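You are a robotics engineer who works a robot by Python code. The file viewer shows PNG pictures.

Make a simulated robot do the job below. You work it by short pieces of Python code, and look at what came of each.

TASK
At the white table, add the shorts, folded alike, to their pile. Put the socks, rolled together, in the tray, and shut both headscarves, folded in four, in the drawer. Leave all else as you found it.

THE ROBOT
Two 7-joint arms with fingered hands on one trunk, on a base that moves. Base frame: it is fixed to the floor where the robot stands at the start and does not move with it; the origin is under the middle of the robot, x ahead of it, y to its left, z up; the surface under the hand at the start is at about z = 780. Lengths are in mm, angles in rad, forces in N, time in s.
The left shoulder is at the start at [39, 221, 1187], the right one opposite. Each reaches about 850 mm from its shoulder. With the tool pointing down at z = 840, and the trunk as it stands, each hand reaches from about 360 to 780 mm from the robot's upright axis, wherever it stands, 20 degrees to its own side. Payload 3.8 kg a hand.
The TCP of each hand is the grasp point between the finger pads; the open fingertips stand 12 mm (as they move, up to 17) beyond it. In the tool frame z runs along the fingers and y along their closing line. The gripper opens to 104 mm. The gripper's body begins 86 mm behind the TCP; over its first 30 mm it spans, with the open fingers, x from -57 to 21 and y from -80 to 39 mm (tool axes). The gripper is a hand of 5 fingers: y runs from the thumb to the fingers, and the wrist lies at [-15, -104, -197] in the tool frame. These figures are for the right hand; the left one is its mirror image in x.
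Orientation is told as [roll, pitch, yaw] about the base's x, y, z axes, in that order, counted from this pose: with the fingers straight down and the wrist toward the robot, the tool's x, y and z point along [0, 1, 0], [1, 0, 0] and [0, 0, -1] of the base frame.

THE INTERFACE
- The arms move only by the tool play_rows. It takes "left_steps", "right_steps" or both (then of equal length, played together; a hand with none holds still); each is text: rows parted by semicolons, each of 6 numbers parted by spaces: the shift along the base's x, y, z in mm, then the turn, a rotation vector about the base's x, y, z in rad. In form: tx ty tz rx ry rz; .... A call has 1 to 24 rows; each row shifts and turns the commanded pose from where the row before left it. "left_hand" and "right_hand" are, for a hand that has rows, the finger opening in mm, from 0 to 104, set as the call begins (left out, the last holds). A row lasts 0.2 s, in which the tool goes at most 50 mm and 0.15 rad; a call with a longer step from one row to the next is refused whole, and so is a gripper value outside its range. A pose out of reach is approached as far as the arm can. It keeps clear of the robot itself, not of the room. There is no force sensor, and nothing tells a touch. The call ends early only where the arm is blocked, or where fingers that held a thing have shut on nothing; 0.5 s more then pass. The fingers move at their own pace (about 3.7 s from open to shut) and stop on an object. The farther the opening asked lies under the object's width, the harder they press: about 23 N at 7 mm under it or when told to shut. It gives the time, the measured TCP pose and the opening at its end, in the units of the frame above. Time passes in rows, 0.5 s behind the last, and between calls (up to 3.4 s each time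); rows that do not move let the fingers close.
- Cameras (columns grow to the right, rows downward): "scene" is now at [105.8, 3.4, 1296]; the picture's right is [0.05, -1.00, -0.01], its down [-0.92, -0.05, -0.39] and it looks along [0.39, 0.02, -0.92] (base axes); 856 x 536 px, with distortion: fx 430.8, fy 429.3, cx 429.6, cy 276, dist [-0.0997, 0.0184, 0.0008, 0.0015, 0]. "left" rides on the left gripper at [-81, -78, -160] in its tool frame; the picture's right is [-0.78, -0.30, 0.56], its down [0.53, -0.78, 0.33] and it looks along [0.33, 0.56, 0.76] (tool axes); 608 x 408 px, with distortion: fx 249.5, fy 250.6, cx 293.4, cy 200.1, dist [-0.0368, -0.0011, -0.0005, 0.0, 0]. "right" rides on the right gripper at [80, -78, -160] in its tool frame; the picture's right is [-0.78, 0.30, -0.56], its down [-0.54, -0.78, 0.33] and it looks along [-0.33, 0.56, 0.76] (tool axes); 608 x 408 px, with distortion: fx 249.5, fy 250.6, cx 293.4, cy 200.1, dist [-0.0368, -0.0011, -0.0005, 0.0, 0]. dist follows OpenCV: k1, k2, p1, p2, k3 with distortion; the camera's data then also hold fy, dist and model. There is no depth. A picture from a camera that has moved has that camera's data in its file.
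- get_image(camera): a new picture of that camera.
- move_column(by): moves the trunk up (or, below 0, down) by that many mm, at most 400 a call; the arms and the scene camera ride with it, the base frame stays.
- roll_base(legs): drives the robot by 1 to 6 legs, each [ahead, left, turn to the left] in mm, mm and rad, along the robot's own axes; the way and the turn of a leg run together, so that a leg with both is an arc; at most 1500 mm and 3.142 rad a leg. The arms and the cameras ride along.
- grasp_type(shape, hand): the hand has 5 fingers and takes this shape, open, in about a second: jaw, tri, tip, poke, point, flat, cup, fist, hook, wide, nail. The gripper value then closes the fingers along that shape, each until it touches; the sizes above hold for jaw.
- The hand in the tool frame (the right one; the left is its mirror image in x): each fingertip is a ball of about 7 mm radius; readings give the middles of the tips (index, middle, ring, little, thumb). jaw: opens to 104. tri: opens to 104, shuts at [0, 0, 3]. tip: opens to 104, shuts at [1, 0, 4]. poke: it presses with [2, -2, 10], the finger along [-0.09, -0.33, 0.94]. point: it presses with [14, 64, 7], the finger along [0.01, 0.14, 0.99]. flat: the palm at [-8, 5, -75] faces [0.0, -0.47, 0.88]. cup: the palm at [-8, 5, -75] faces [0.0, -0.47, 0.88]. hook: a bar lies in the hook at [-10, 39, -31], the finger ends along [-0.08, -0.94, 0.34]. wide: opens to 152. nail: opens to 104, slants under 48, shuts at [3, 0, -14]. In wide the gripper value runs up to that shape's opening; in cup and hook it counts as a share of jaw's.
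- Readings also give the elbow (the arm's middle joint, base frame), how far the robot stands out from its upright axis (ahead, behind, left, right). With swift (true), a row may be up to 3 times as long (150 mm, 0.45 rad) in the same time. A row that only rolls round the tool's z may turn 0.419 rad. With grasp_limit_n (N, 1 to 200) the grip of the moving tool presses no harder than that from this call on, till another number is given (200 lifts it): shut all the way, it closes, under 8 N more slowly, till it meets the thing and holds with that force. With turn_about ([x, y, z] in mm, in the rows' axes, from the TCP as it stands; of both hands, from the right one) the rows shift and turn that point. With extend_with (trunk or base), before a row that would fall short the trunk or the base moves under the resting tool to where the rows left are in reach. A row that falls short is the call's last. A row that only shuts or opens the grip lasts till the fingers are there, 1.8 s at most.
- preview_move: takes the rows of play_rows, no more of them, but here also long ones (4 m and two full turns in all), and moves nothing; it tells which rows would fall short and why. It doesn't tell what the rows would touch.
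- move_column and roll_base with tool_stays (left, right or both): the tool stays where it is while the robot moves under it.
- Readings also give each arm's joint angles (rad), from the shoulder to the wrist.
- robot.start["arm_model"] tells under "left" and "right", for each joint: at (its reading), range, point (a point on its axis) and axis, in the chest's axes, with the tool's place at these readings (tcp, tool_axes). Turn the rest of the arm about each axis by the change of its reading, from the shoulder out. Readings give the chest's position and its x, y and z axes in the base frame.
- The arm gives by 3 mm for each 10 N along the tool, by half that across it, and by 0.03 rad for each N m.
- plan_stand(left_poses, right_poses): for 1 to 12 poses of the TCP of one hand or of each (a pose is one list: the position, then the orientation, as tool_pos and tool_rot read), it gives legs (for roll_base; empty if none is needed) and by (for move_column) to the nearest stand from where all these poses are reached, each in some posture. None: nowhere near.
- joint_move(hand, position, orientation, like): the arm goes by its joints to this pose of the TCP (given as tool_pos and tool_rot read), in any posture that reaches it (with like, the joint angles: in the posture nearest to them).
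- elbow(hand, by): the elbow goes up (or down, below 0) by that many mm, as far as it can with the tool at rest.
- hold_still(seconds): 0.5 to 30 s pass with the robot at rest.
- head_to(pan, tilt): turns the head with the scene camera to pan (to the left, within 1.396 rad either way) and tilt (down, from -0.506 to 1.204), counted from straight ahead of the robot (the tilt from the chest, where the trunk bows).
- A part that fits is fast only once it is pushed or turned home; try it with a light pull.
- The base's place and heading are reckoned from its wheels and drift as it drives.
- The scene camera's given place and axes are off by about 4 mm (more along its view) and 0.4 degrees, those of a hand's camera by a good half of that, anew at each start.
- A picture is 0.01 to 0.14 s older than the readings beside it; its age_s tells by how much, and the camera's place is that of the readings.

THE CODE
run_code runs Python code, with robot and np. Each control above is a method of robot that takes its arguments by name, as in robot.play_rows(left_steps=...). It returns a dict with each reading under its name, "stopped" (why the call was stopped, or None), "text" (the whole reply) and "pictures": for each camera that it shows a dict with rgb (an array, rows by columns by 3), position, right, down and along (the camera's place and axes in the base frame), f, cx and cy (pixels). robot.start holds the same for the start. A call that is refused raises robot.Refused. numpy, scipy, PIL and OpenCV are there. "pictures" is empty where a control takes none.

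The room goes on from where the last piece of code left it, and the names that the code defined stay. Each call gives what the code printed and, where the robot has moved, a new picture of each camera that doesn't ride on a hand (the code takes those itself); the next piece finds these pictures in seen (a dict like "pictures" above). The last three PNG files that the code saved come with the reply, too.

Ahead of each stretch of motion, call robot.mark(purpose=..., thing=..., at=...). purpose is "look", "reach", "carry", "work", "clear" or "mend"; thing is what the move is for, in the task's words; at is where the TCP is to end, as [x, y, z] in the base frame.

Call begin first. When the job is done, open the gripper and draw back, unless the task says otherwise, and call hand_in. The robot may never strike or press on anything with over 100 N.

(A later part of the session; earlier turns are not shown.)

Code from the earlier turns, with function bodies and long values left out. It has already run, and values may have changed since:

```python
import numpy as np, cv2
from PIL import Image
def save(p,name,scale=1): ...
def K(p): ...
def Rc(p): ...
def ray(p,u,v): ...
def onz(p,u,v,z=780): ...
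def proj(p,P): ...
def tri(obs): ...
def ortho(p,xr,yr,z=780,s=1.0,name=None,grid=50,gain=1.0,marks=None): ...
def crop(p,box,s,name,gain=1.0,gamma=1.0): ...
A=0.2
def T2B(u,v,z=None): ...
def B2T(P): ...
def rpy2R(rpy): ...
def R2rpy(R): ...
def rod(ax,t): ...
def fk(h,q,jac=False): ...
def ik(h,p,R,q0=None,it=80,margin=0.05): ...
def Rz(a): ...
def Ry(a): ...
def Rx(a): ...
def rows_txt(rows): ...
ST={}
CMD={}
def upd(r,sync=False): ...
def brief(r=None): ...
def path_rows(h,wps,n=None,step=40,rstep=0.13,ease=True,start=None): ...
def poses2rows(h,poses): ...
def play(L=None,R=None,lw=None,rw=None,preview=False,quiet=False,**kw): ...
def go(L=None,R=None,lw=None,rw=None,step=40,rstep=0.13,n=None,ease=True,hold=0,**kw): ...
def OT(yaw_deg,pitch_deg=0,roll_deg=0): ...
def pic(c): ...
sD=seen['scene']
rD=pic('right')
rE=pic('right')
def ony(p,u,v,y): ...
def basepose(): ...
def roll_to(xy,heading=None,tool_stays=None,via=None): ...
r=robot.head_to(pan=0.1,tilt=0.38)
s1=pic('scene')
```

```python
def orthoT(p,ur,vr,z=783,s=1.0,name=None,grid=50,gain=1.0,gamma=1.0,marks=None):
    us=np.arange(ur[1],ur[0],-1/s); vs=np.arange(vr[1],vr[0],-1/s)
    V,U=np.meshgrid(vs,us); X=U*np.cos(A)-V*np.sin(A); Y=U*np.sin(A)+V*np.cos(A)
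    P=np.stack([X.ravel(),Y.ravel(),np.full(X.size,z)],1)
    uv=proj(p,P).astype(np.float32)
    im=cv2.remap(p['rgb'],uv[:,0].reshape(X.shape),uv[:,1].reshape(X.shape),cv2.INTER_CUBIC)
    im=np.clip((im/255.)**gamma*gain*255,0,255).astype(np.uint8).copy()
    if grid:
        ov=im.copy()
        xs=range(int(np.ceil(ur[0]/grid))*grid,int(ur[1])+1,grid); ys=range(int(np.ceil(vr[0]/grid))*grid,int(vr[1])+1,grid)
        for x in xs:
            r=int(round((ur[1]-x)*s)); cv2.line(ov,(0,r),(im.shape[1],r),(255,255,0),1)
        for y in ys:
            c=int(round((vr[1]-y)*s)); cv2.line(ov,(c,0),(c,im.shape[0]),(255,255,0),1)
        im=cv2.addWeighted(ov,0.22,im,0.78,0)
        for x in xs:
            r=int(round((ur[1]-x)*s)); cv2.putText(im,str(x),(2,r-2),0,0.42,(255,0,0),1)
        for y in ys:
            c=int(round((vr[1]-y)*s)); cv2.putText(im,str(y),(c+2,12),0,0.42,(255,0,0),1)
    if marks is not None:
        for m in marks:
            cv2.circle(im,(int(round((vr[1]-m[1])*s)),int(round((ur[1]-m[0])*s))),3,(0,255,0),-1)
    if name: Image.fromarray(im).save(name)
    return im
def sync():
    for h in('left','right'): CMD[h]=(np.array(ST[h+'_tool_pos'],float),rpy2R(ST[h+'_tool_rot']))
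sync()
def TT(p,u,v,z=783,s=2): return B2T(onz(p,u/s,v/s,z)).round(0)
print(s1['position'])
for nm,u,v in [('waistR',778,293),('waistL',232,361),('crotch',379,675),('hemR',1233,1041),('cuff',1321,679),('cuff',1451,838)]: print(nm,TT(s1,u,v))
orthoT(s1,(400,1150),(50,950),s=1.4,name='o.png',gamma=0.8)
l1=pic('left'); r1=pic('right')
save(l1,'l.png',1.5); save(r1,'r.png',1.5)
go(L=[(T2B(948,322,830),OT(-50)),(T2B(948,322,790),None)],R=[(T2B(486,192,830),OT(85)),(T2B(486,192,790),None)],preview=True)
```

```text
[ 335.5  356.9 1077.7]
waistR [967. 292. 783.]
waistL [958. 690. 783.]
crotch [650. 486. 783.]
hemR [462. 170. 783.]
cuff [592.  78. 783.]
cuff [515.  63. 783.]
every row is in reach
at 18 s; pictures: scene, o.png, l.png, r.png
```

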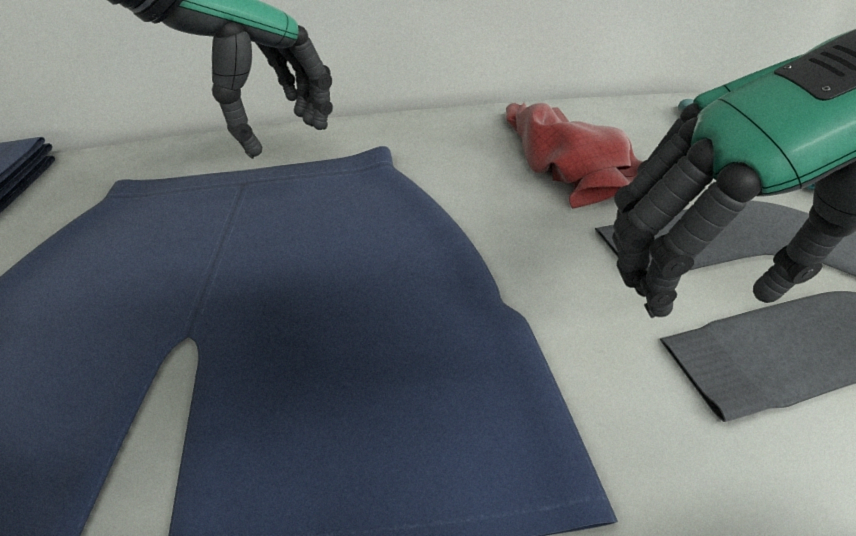

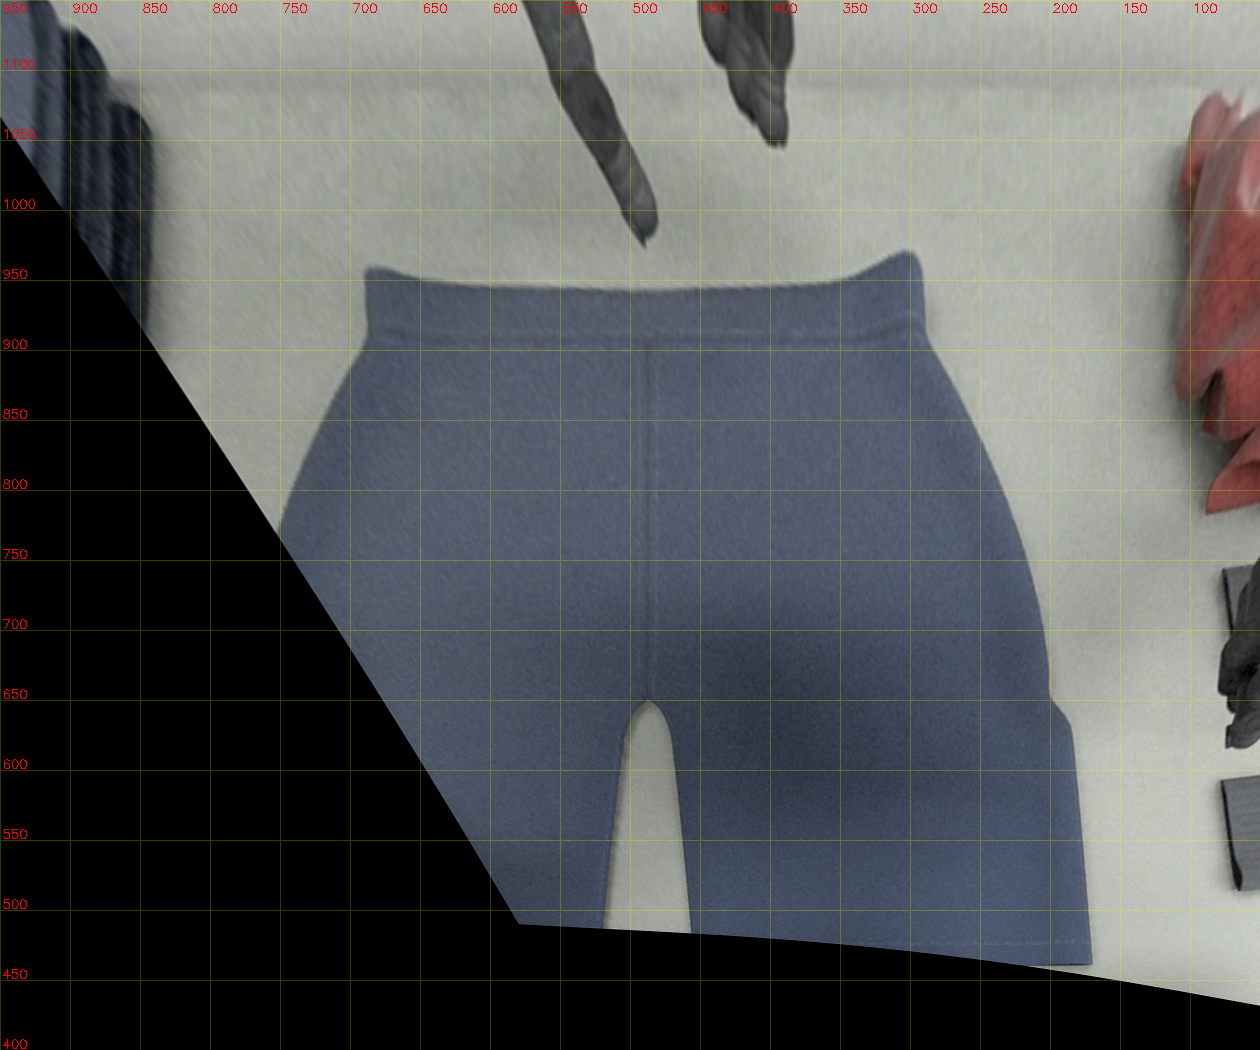

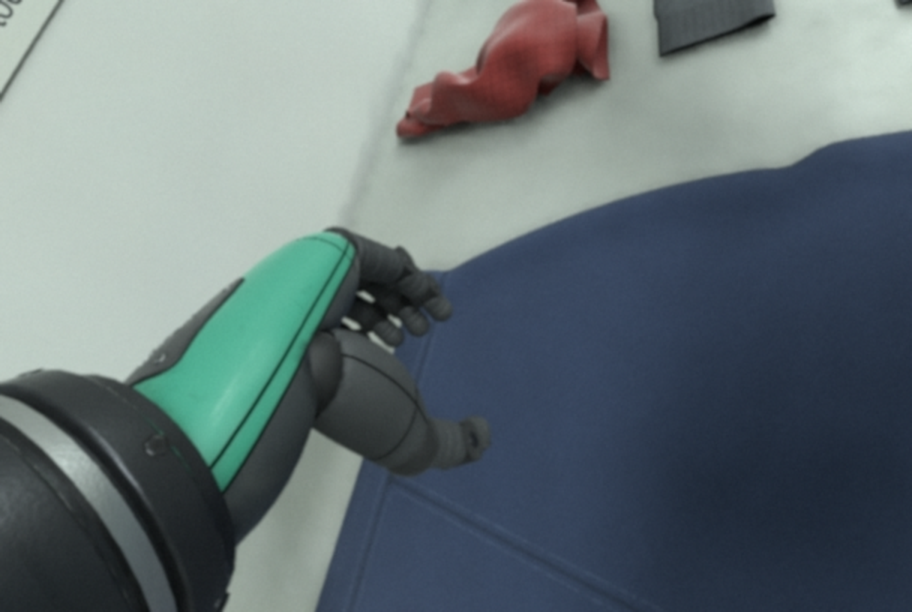

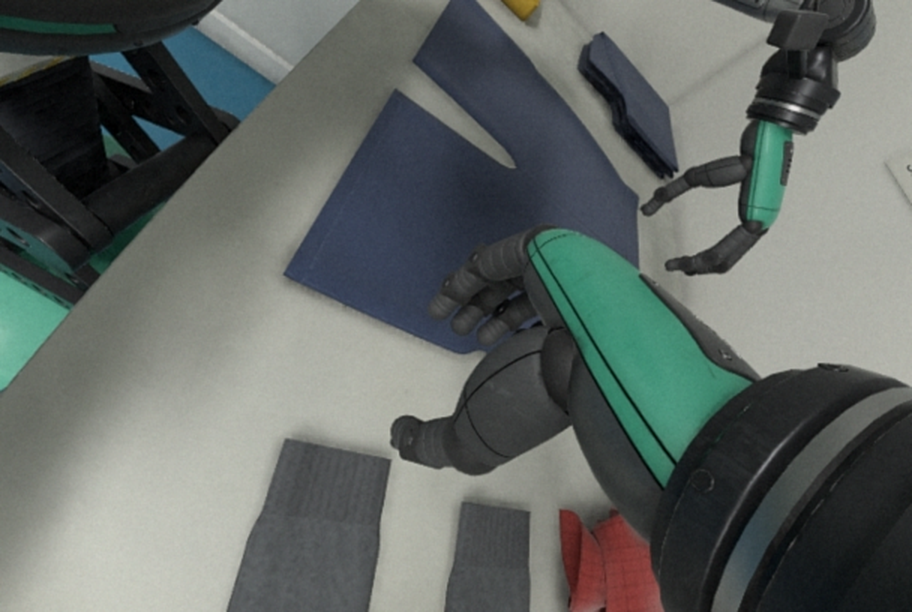

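```python
robot.mark(purpose='reach',thing='shorts',at=list(T2B(925,315,790)))
r=go(L=[(T2B(925,315,835),OT(-60)),(T2B(925,315,802),None)],R=[(T2B(485,190,835),OT(85)),(T2B(485,190,802),None)])
print(ST['left_joint angles'],ST['right_joint angles'])
l2=pic('left'); r2=pic('right'); s2=pic('scene')
save(l2,'l.png',1.5); save(r2,'r.png',1.5)
```

```text
left pos [843.9 492.5 801.6] T [924.9 315.  801.6] rot [0.002, 0.002, -0.852] w 54.2 err [-0.1  0.  -0.4] elbow [471.2, 655.8, 939.9]
right pos [437.6 282.8 801.9] T [485.1 190.2 801.9] rot [-0.004, -0.002, 1.686] w 54.2 err [ 0.   0.2 -0.1] elbow [348.9, -118.9, 922.8]
t 19.7 base [68.3, 343.2, -0.001] chest [154.3, 347.7, 967.9] stopped None
[1.887, 0.393, -1.138, 0.768, 1.55, -1.227, -0.555] [1.712, 1.082, -1.133, 2.398, 1.885, -1.199, -0.407]
at 20 s; pictures: scene, l.png, r.png
```

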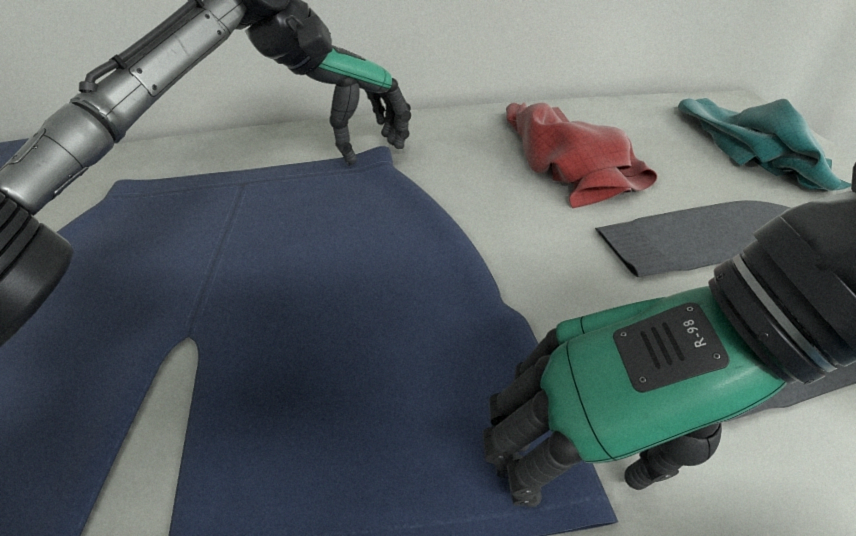

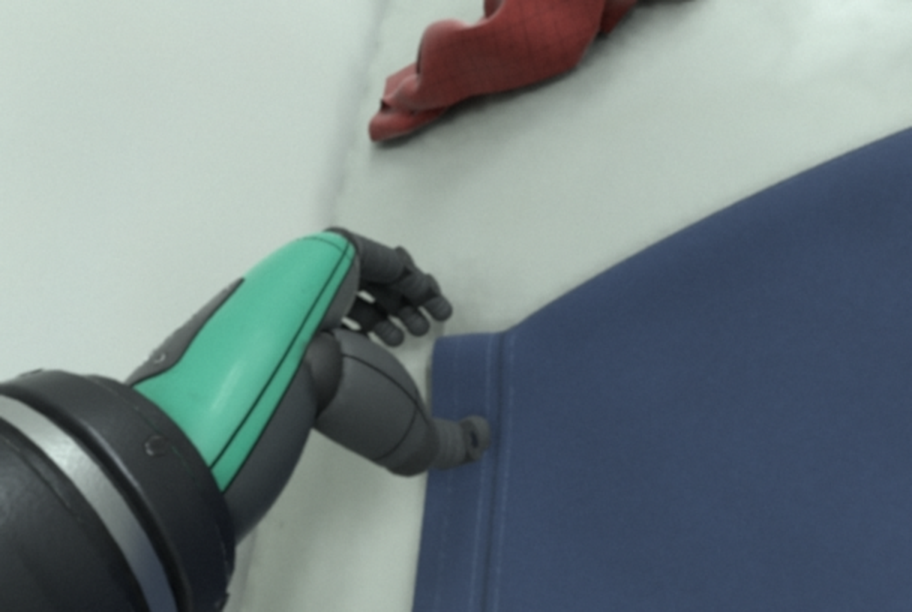

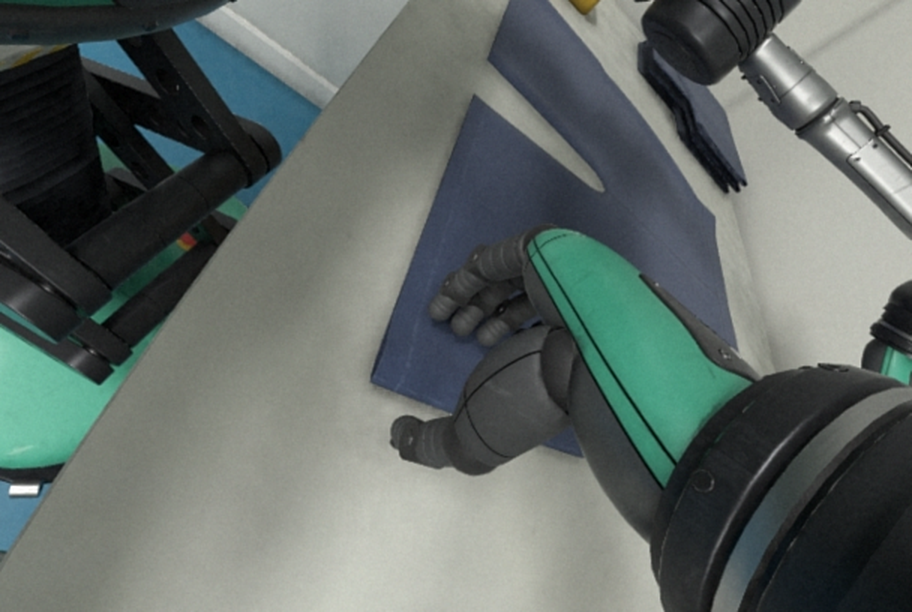

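```python
def triT(obs):
    X,res=tri(obs); return B2T(X).round(1),res
print(triT([(r1,284/1.5,274/1.5),(r2,371/1.5,382/1.5)]), triT([(s1,1233/2,1041/2),(r2,371/1.5,382/1.5)]))
print(triT([(r1,397/1.5,90/1.5),(r2,474/1.5,94/1.5)]))
print(triT([(s1,786/2,332/2),(l2,502/1.5,333/1.5)]),triT([(s1,778/2,295/2),(l2,435/1.5,339/1.5)]))
r=go(L=[(T2B(925,315,789),None)],R=[(T2B(485,190,789),None)],step=5)
print(ST['left_fingertips'],ST['right_fingertips'])
```

```text
(array([459.9, 175.8, 789.7]), array([0.5, 0.5])) (array([459.3, 174.2, 792.9]), array([0.7, 0.7]))
(array([466.5, 468. , 778.4]), array([0.9, 0.9]))
(array([903.4, 290. , 786.4]), array([1.7, 1.7])) (array([942.2, 293.6, 793. ]), array([2.2, 2.2]))
left pos [843.2 492.3 789.8] T [924.2 315.  789.8] rot [0.004, 0.002, -0.852] w 54.2 err [-0.8 -0.2  0.8] elbow [470.0, 659.0, 938.0]
right pos [437.5 282.8 793.4] T [485.  190.2 793.4] rot [-0.005, -0.014, 1.686] w 54.6 err [-0.1  0.2  4.4] elbow [345.9, -120.9, 919.0]
t 21.0 base [68.4, 343.2, -0.001] chest [153.6, 347.5, 967.3] stopped None
[[-6.2, 34.3, 3.5], [11.3, 34.5, 4.2], [27.6, 34.7, -0.7], [42.3, 36.9, -11.5], [0.3, -35.6, 2.6]] [[5.5, 34.1, 3.8], [-11.3, 34.0, 3.1], [-27.5, 35.3, 0.2], [-42.8, 37.1, -12.2], [0.1, -34.5, 2.4]]
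at 21 s; pictures: scene
```

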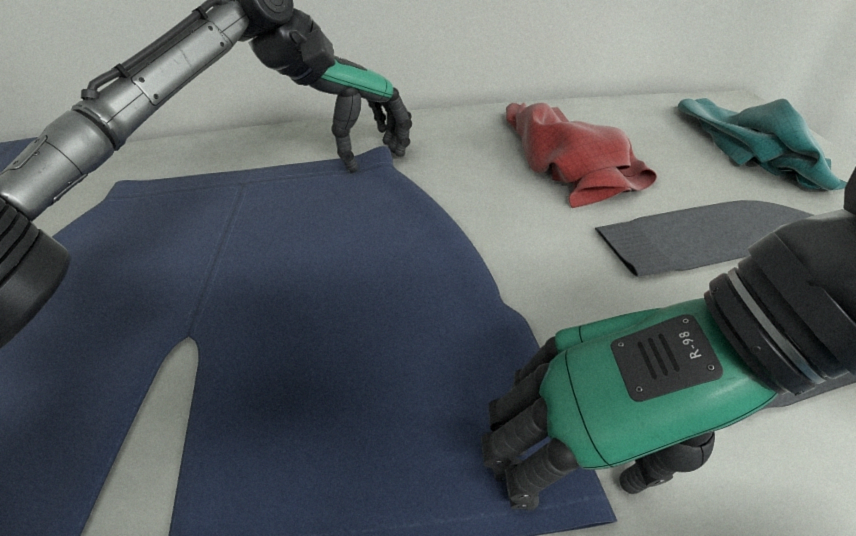

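```python
r=go(L=[(T2B(925,315,788),None)],R=[(T2B(485,190,790.5),None)],lw=0,rw=0,n=1,hold=11)
print(ST['left_fingertips'],ST['right_fingertips'])
def both(name='h.png',box=(180,120,430,340),s=3,gamma=0.75):
    l=pic('left'); r=pic('right')
    a=np.hstack([l['rgb'][box[1]:box[3],box[0]:box[2]],r['rgb'][box[1]:box[3],box[0]:box[2]]])
    a=(255*(a/255.)**gamma).astype(np.uint8)
    im=Image.fromarray(a); im.resize((im.width*s,im.height*s),Image.BICUBIC).save(name); return l,r
l,r_=both()
```

```text
left pos [842.5 492.2 789.9] T [923.5 315.  789.9] rot [0.002, 0.002, -0.852] w 0.0 err [-1.5 -0.3  1.9] elbow [470.0, 660.1, 936.9]
right pos [437.6 283.5 794.3] T [485.2 190.9 794.3] rot [-0.004, -0.011, 1.684] w 1.8 err [0.  0.9 3.8] elbow [346.9, -120.0, 919.0]
t 23.9 base [68.4, 343.1, -0.001] chest [153.4, 347.7, 967.2] stopped None
[[-5.8, 3.2, 3.9], [10.5, 2.9, 4.1], [26.9, -0.7, 1.5], [42.2, 1.1, -12.1], [-1.2, -12.8, 1.9]] [[5.8, 13.4, 4.1], [-9.9, 11.4, 4.6], [-28.2, 5.6, -0.2], [-42.9, 7.2, -12.6], [-0.2, -3.1, 2.1]]
at 24 s; pictures: scene, h.png
```

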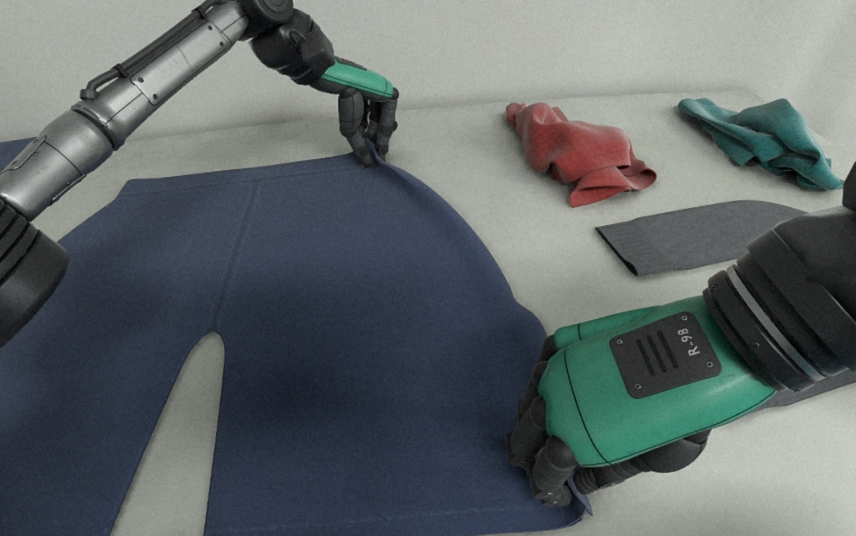

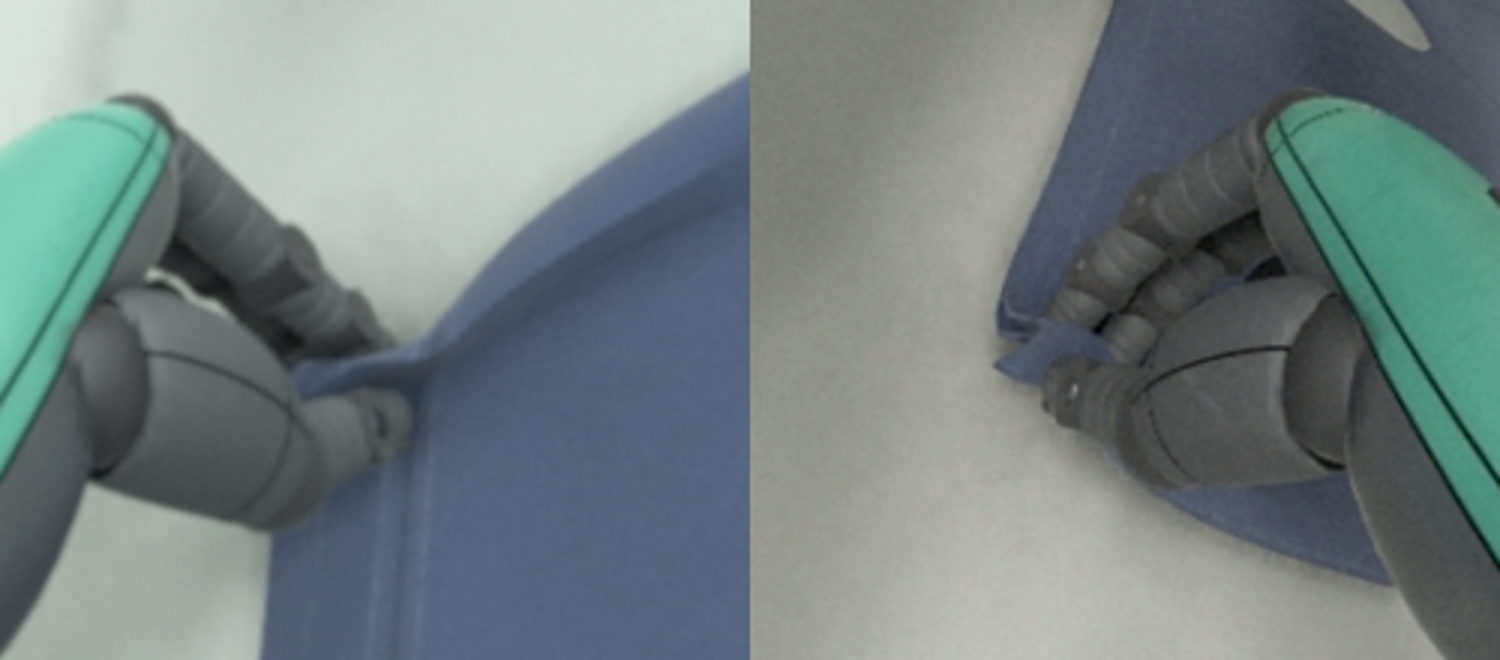

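```python
s3=pic('scene'); print(TT(s3,214,331,s=1),TT(s3,258,181,s=1),TT(s3,127,181,s=1))
b=basepose()
go(R=[([b[0]+400,b[1]-60,930],OT(95)),([b[0]+330,b[1]+120,880],OT(105)),([b[0]+313,b[1]+191,800],OT(110))],preview=True)
robot.mark(purpose='work',thing='shorts',at=list(T2B(485,765,800)))
r=go(L=[(T2B(925,316,845),None)],R=[(T2B(485,200,840),None),(T2B(485,275,935),OT(95))],step=25)
l,r_=both()
```

```text
[654. 464. 783.] [907. 469. 783.] [951. 670. 783.]
every row is in reach
left pos [843.9 493.3 844.6] T [925.1 315.8 844.6] rot [0.002, 0.0, -0.852] w 0.0 err [ 0.1 -0.2 -0.4] elbow [472.9, 648.0, 965.0]
right pos [420.6 366.  935.7] T [484.9 275.1 935.7] rot [-0.002, -0.002, 1.857] w 0.3 err [-0.1  0.1  0.7] elbow [442.1, -22.0, 982.0]
t 25.9 base [68.4, 343.2, -0.001] chest [154.3, 347.7, 968.0] stopped None
at 26 s; pictures: scene, h.png
```

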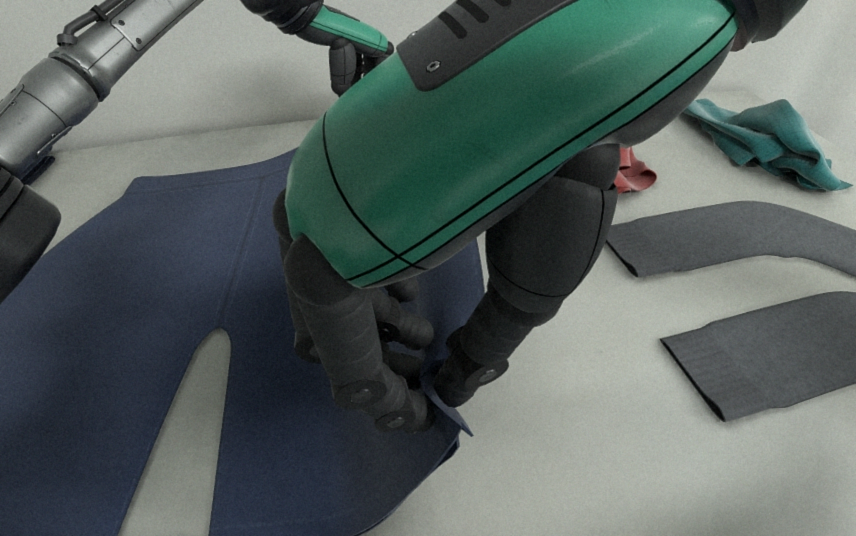

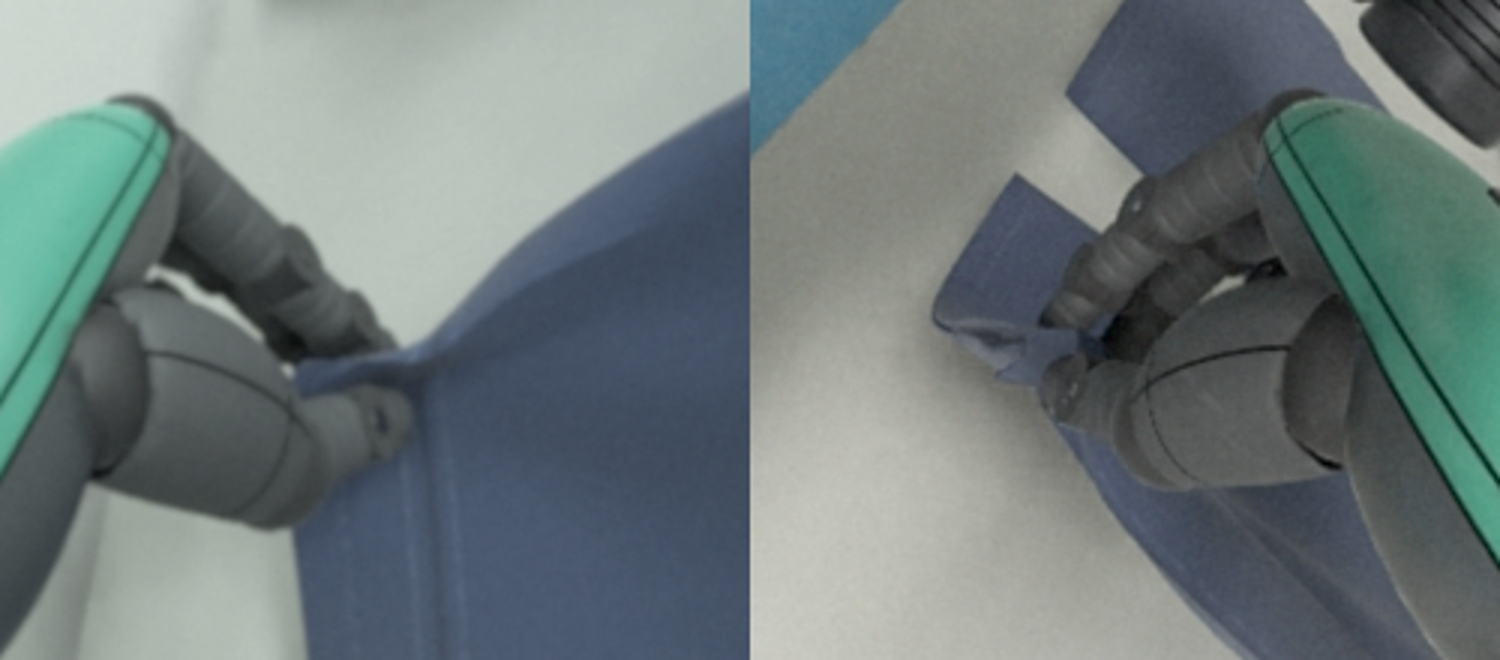

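```python
b=basepose(); bt=B2T(np.r_[b[:2],0]); print(bt)
r=roll_to(T2B(bt[0],bt[1]+295)); sync()
r=robot.head_to(pan=0.25,tilt=0.5); upd(r)
s4=pic('scene'); l,r_=both(box=(0,0,608,408),s=1)
save(l,'l.png',1.5); save(r_,'r.png',1.5)
```

```text
[135.21986825 322.76986729   0.        ]
left pos [783.9 778.3 844.1] T [922.9 607.  844.1] rot [0.002, 0.0, -0.855] w 0.0 err [-0.3 -3.3 -0.9] elbow [413.1, 933.9, 964.9]
right pos [359.8 651.9 935. ] T [482.1 567.4 935. ] rot [0.0, 0.0, 1.854] w 0.3 err [-0.5 -4.7  0. ] elbow [380.0, 262.9, 982.1]
t 29.4 base [7.9, 636.0, -0.007] chest [93.7, 634.6, 968.0] stopped None
at 31 s; pictures: scene, h.png, l.png, r.png
```

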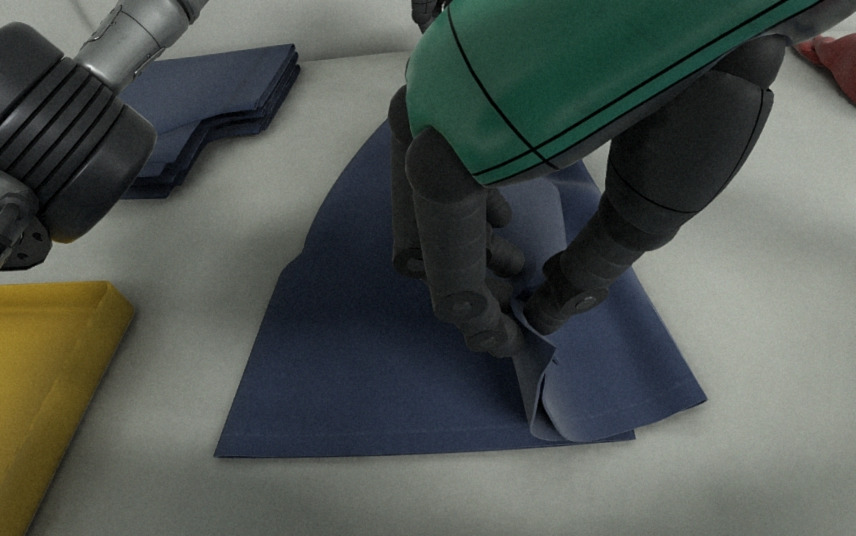

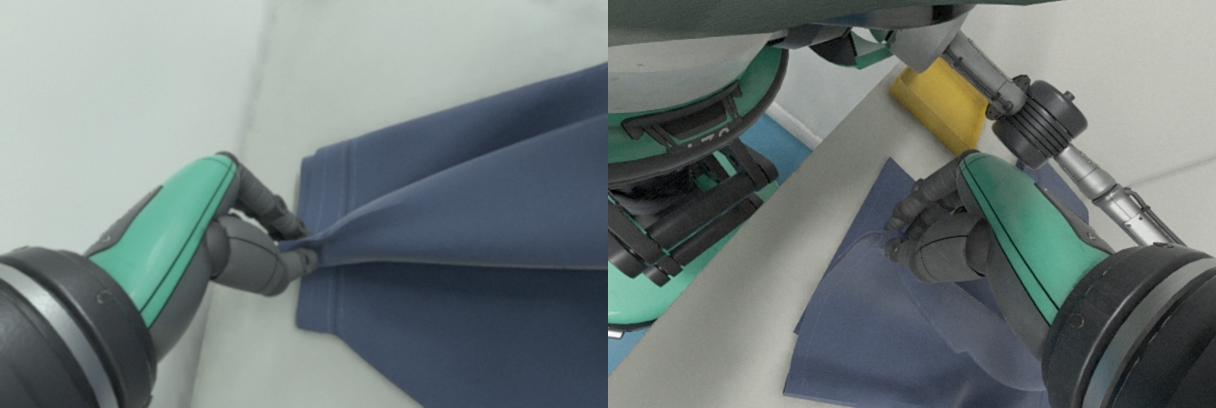

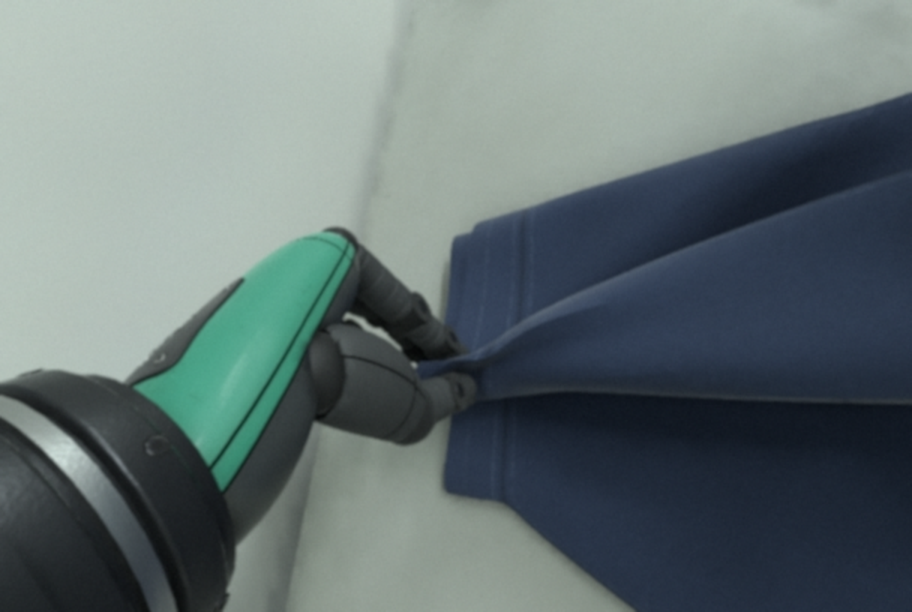

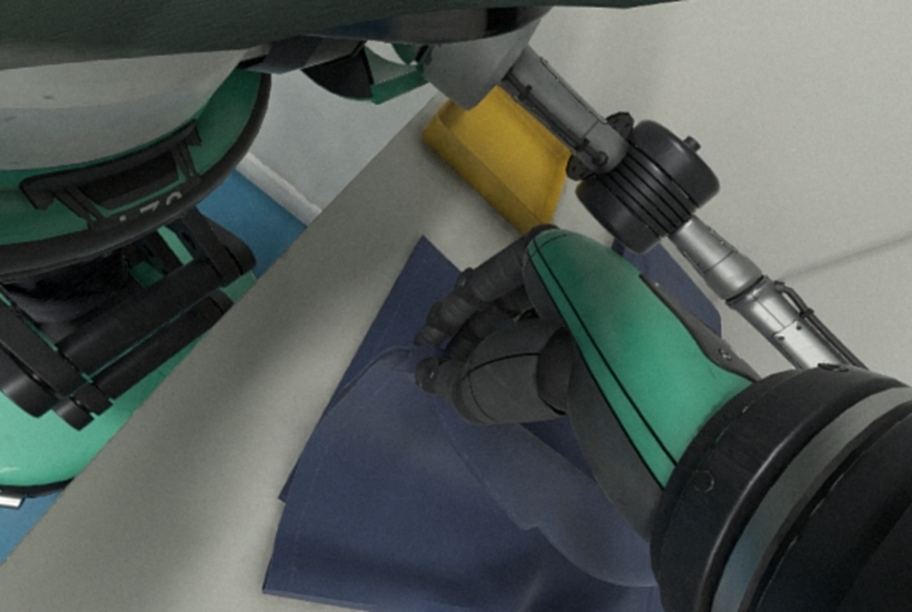

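```python
l4,r4=l,r_
for nm,p,u,v,s,z in [('hemL',s4,214,457,1,783),('innerL',s4,635,438,1,783),('innerR',s4,707,401,1,783),('hemL r',r4,422,237,1.5,783),('waistL',l4,445,492,1.5,785),('waistL band',l4,503,501,1.5,785),('waist crease',l4,455,238,1.5,790),('band crease',l4,530,208,1.5,790)]: print(nm,TT(p,u,v,z,s))
orthoT(s4,(380,1150),(300,1200),s=1.3,name='o.png',gamma=0.7)
orthoT(l4,(650,1050),(400,800),z=785,s=2,name='o2.png',gamma=0.7)
go(L=[(T2B(924,640,825),OT(-62,-8)),(T2B(924,648,802),OT(-62,-12))],R=[(T2B(487,690,870),OT(103)),(T2B(487,750,820),OT(108)),(T2B(487,760,802),OT(108))],preview=True)
```

```text
hemL [470. 771. 783.]
innerL [483. 487. 783.]
innerR [506. 432. 783.]
hemL r [473. 776. 783.]
waistL [953. 672. 785.]
waistL band [914. 669. 785.]
waist crease [967. 494. 790.]
band crease [906. 482. 790.]
every row is in reach
at 31 s; pictures: scene, o.png, o2.png
```

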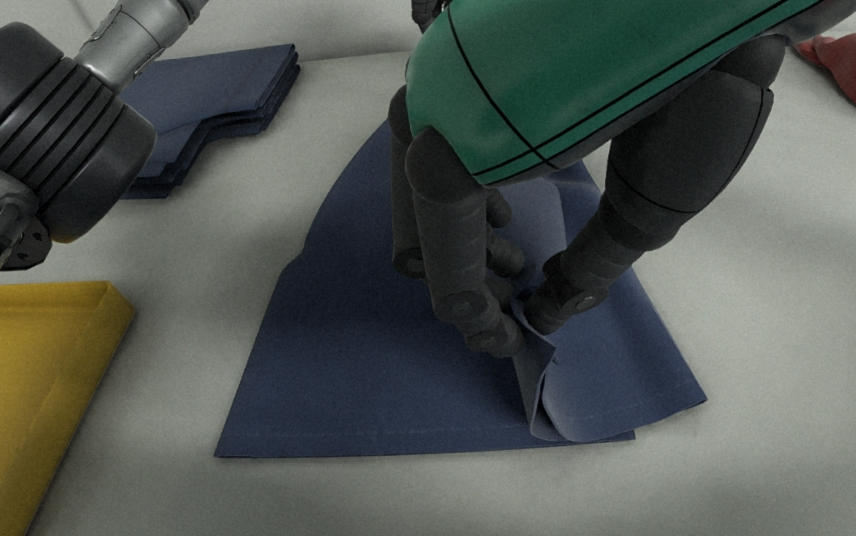

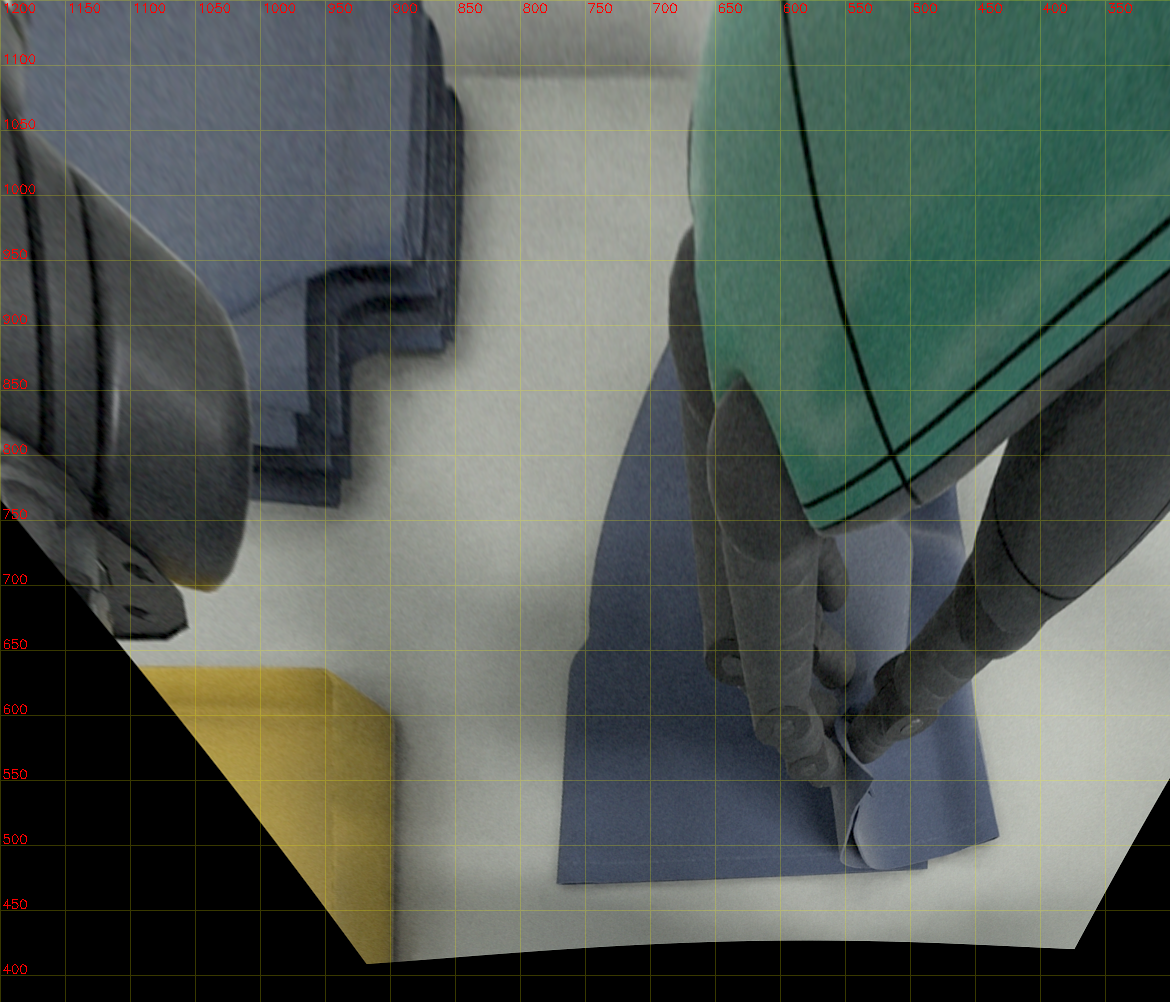

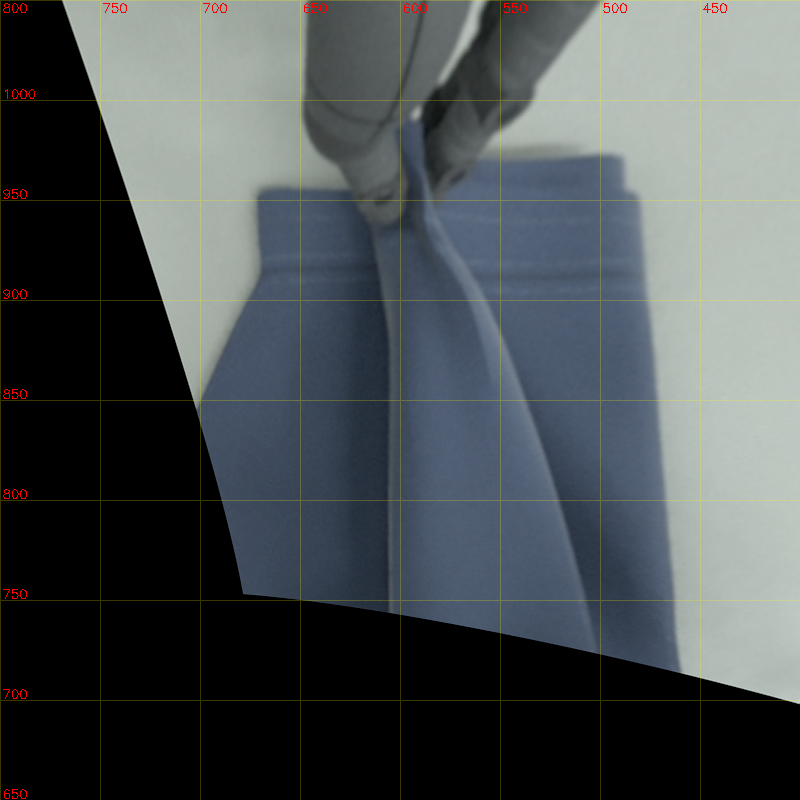

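```python
Lw=[(T2B(926,640,825),OT(-62,8)),(T2B(927,650,806),OT(-62,15))]
Rw=[(T2B(489,690,875),OT(103)),(T2B(492,742,825),OT(106,-6)),(T2B(492,752,806),OT(106,-10))]
pv=go(L=Lw,R=Rw,preview=True,step=25)
if 'every row' in pv['text']:
    r=go(L=Lw,R=Rw,step=25)
    s5=pic('scene'); l5,r5=both(box=(100,50,500,408),s=2)
    orthoT(s5,(380,1050),(350,950),s=1.5,name='o.png',gamma=0.7)
    orthoT(l5,(650,1050),(400,800),z=787,s=2,name='o2.png',gamma=0.7)
```

```text
every row is in reach
left pos [778.8 820.2 806.1] T [926.2 649.1 806.1] rot [0.0, -0.257, -0.878] w 0.0 err [-0.6 -1.   0.1] elbow [377.2, 1008.0, 905.9]
right pos [332.9 834.3 805.9] T [492.  751.5 805.9] rot [-0.003, 0.174, 2.049] w 0.3 err [ 0.1 -0.5 -0.1] elbow [419.0, 454.9, 983.0]
t 33.4 base [7.9, 636.0, -0.007] chest [93.7, 634.1, 967.5] stopped None
at 34 s; pictures: scene, h.png, o.png, o2.png
```

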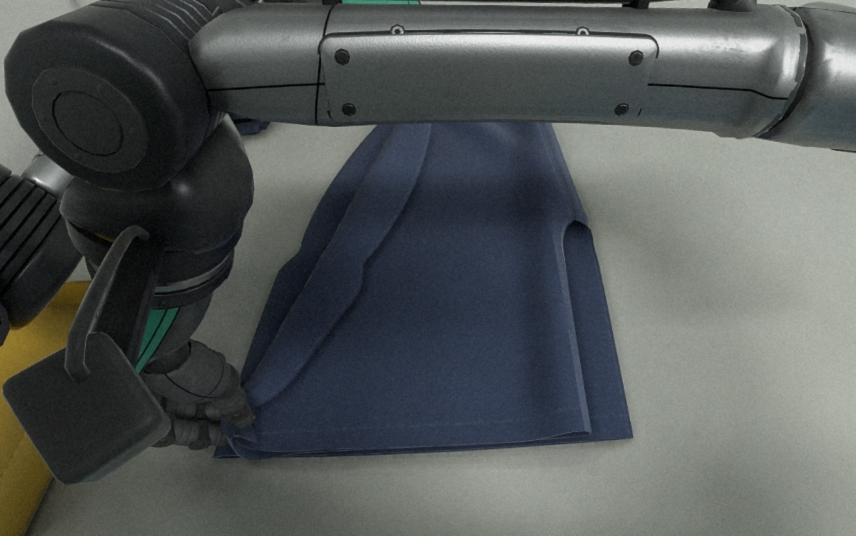

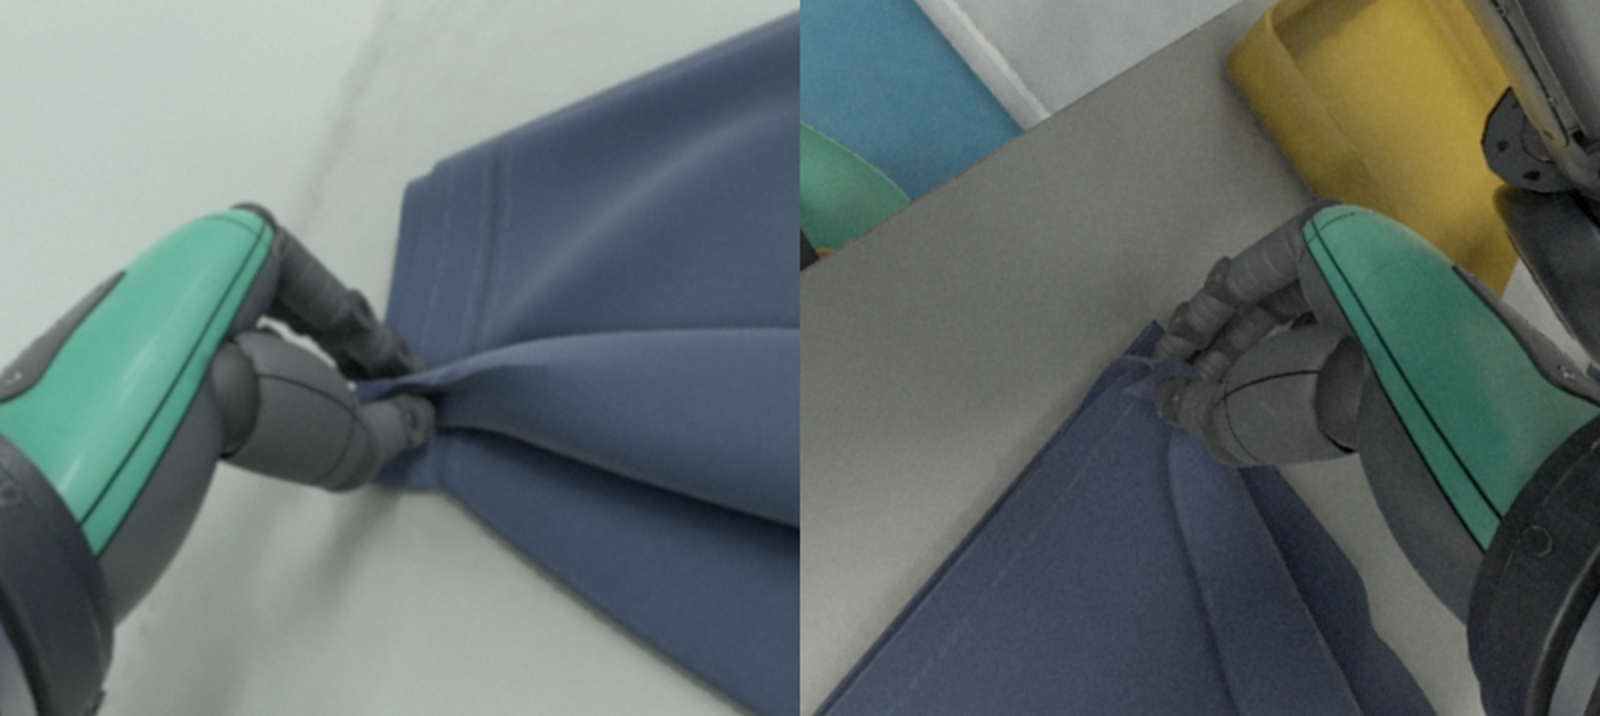

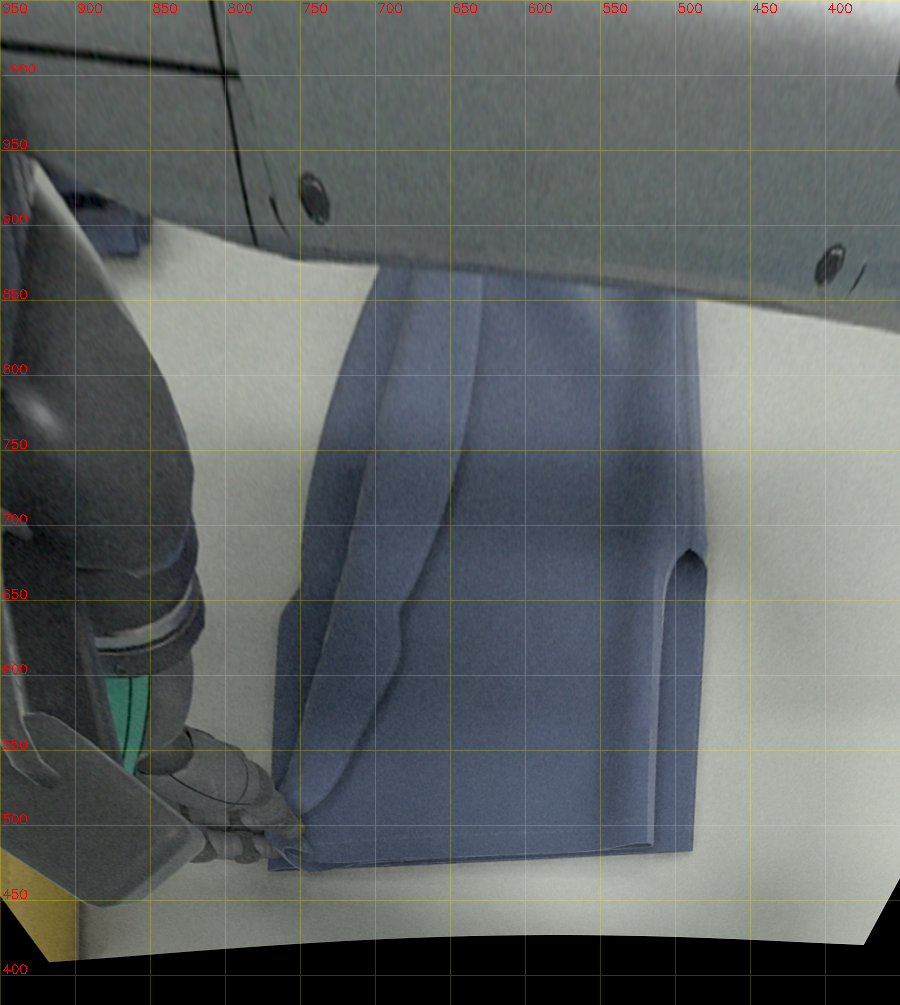

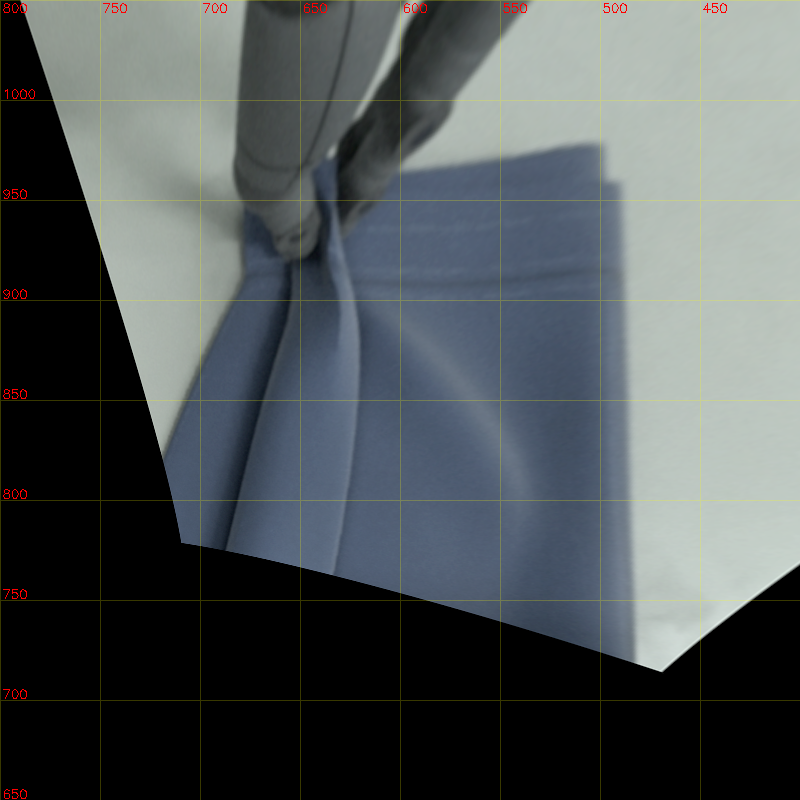

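```python
robot.mark(purpose='clear',thing='shorts',at=list(T2B(500,790,830)))
Lw=[(T2B(922,688,808),OT(-62,15)),(T2B(922,692,835),OT(-62,10))]
Rw=[(T2B(500,788,808),OT(106,-10)),(T2B(505,792,835),OT(106,-8))]
pv=go(L=Lw,R=Rw,preview=True,step=15)
if 'every row' in pv['text']:
    r=go(L=[(CMD['left'][0],None)],R=[(CMD['right'][0],None)],lw=24,rw=24,n=1,quiet=True)
    print(ST['left_gripper_width'],ST['right_gripper_width'],ST['time'])
    r=go(L=Lw,R=Rw,step=15)
    s5=pic('scene'); l5,r5=both(box=(100,50,500,408),s=2)
    orthoT(s5,(380,1050),(350,950),s=1.5,name='o.png',gamma=0.7)
```

```text
every row is in reach
25.9 24.8 34.8
left pos [766.3 860.8 835. ] T [922.  691.4 835. ] rot [0.004, -0.175, -0.88] w 25.5 err [ 0.2 -0.6  0. ] elbow [373.9, 1017.7, 927.1]
right pos [337.5 875.7 835.1] T [504.7 791.2 835.1] rot [0.004, 0.141, 2.051] w 25.2 err [-0.1 -0.8  0.1] elbow [402.9, 487.1, 1029.9]
t 36.7 base [7.9, 636.0, -0.007] chest [94.0, 634.4, 968.1] stopped None
at 37 s; pictures: scene, h.png, o.png
```

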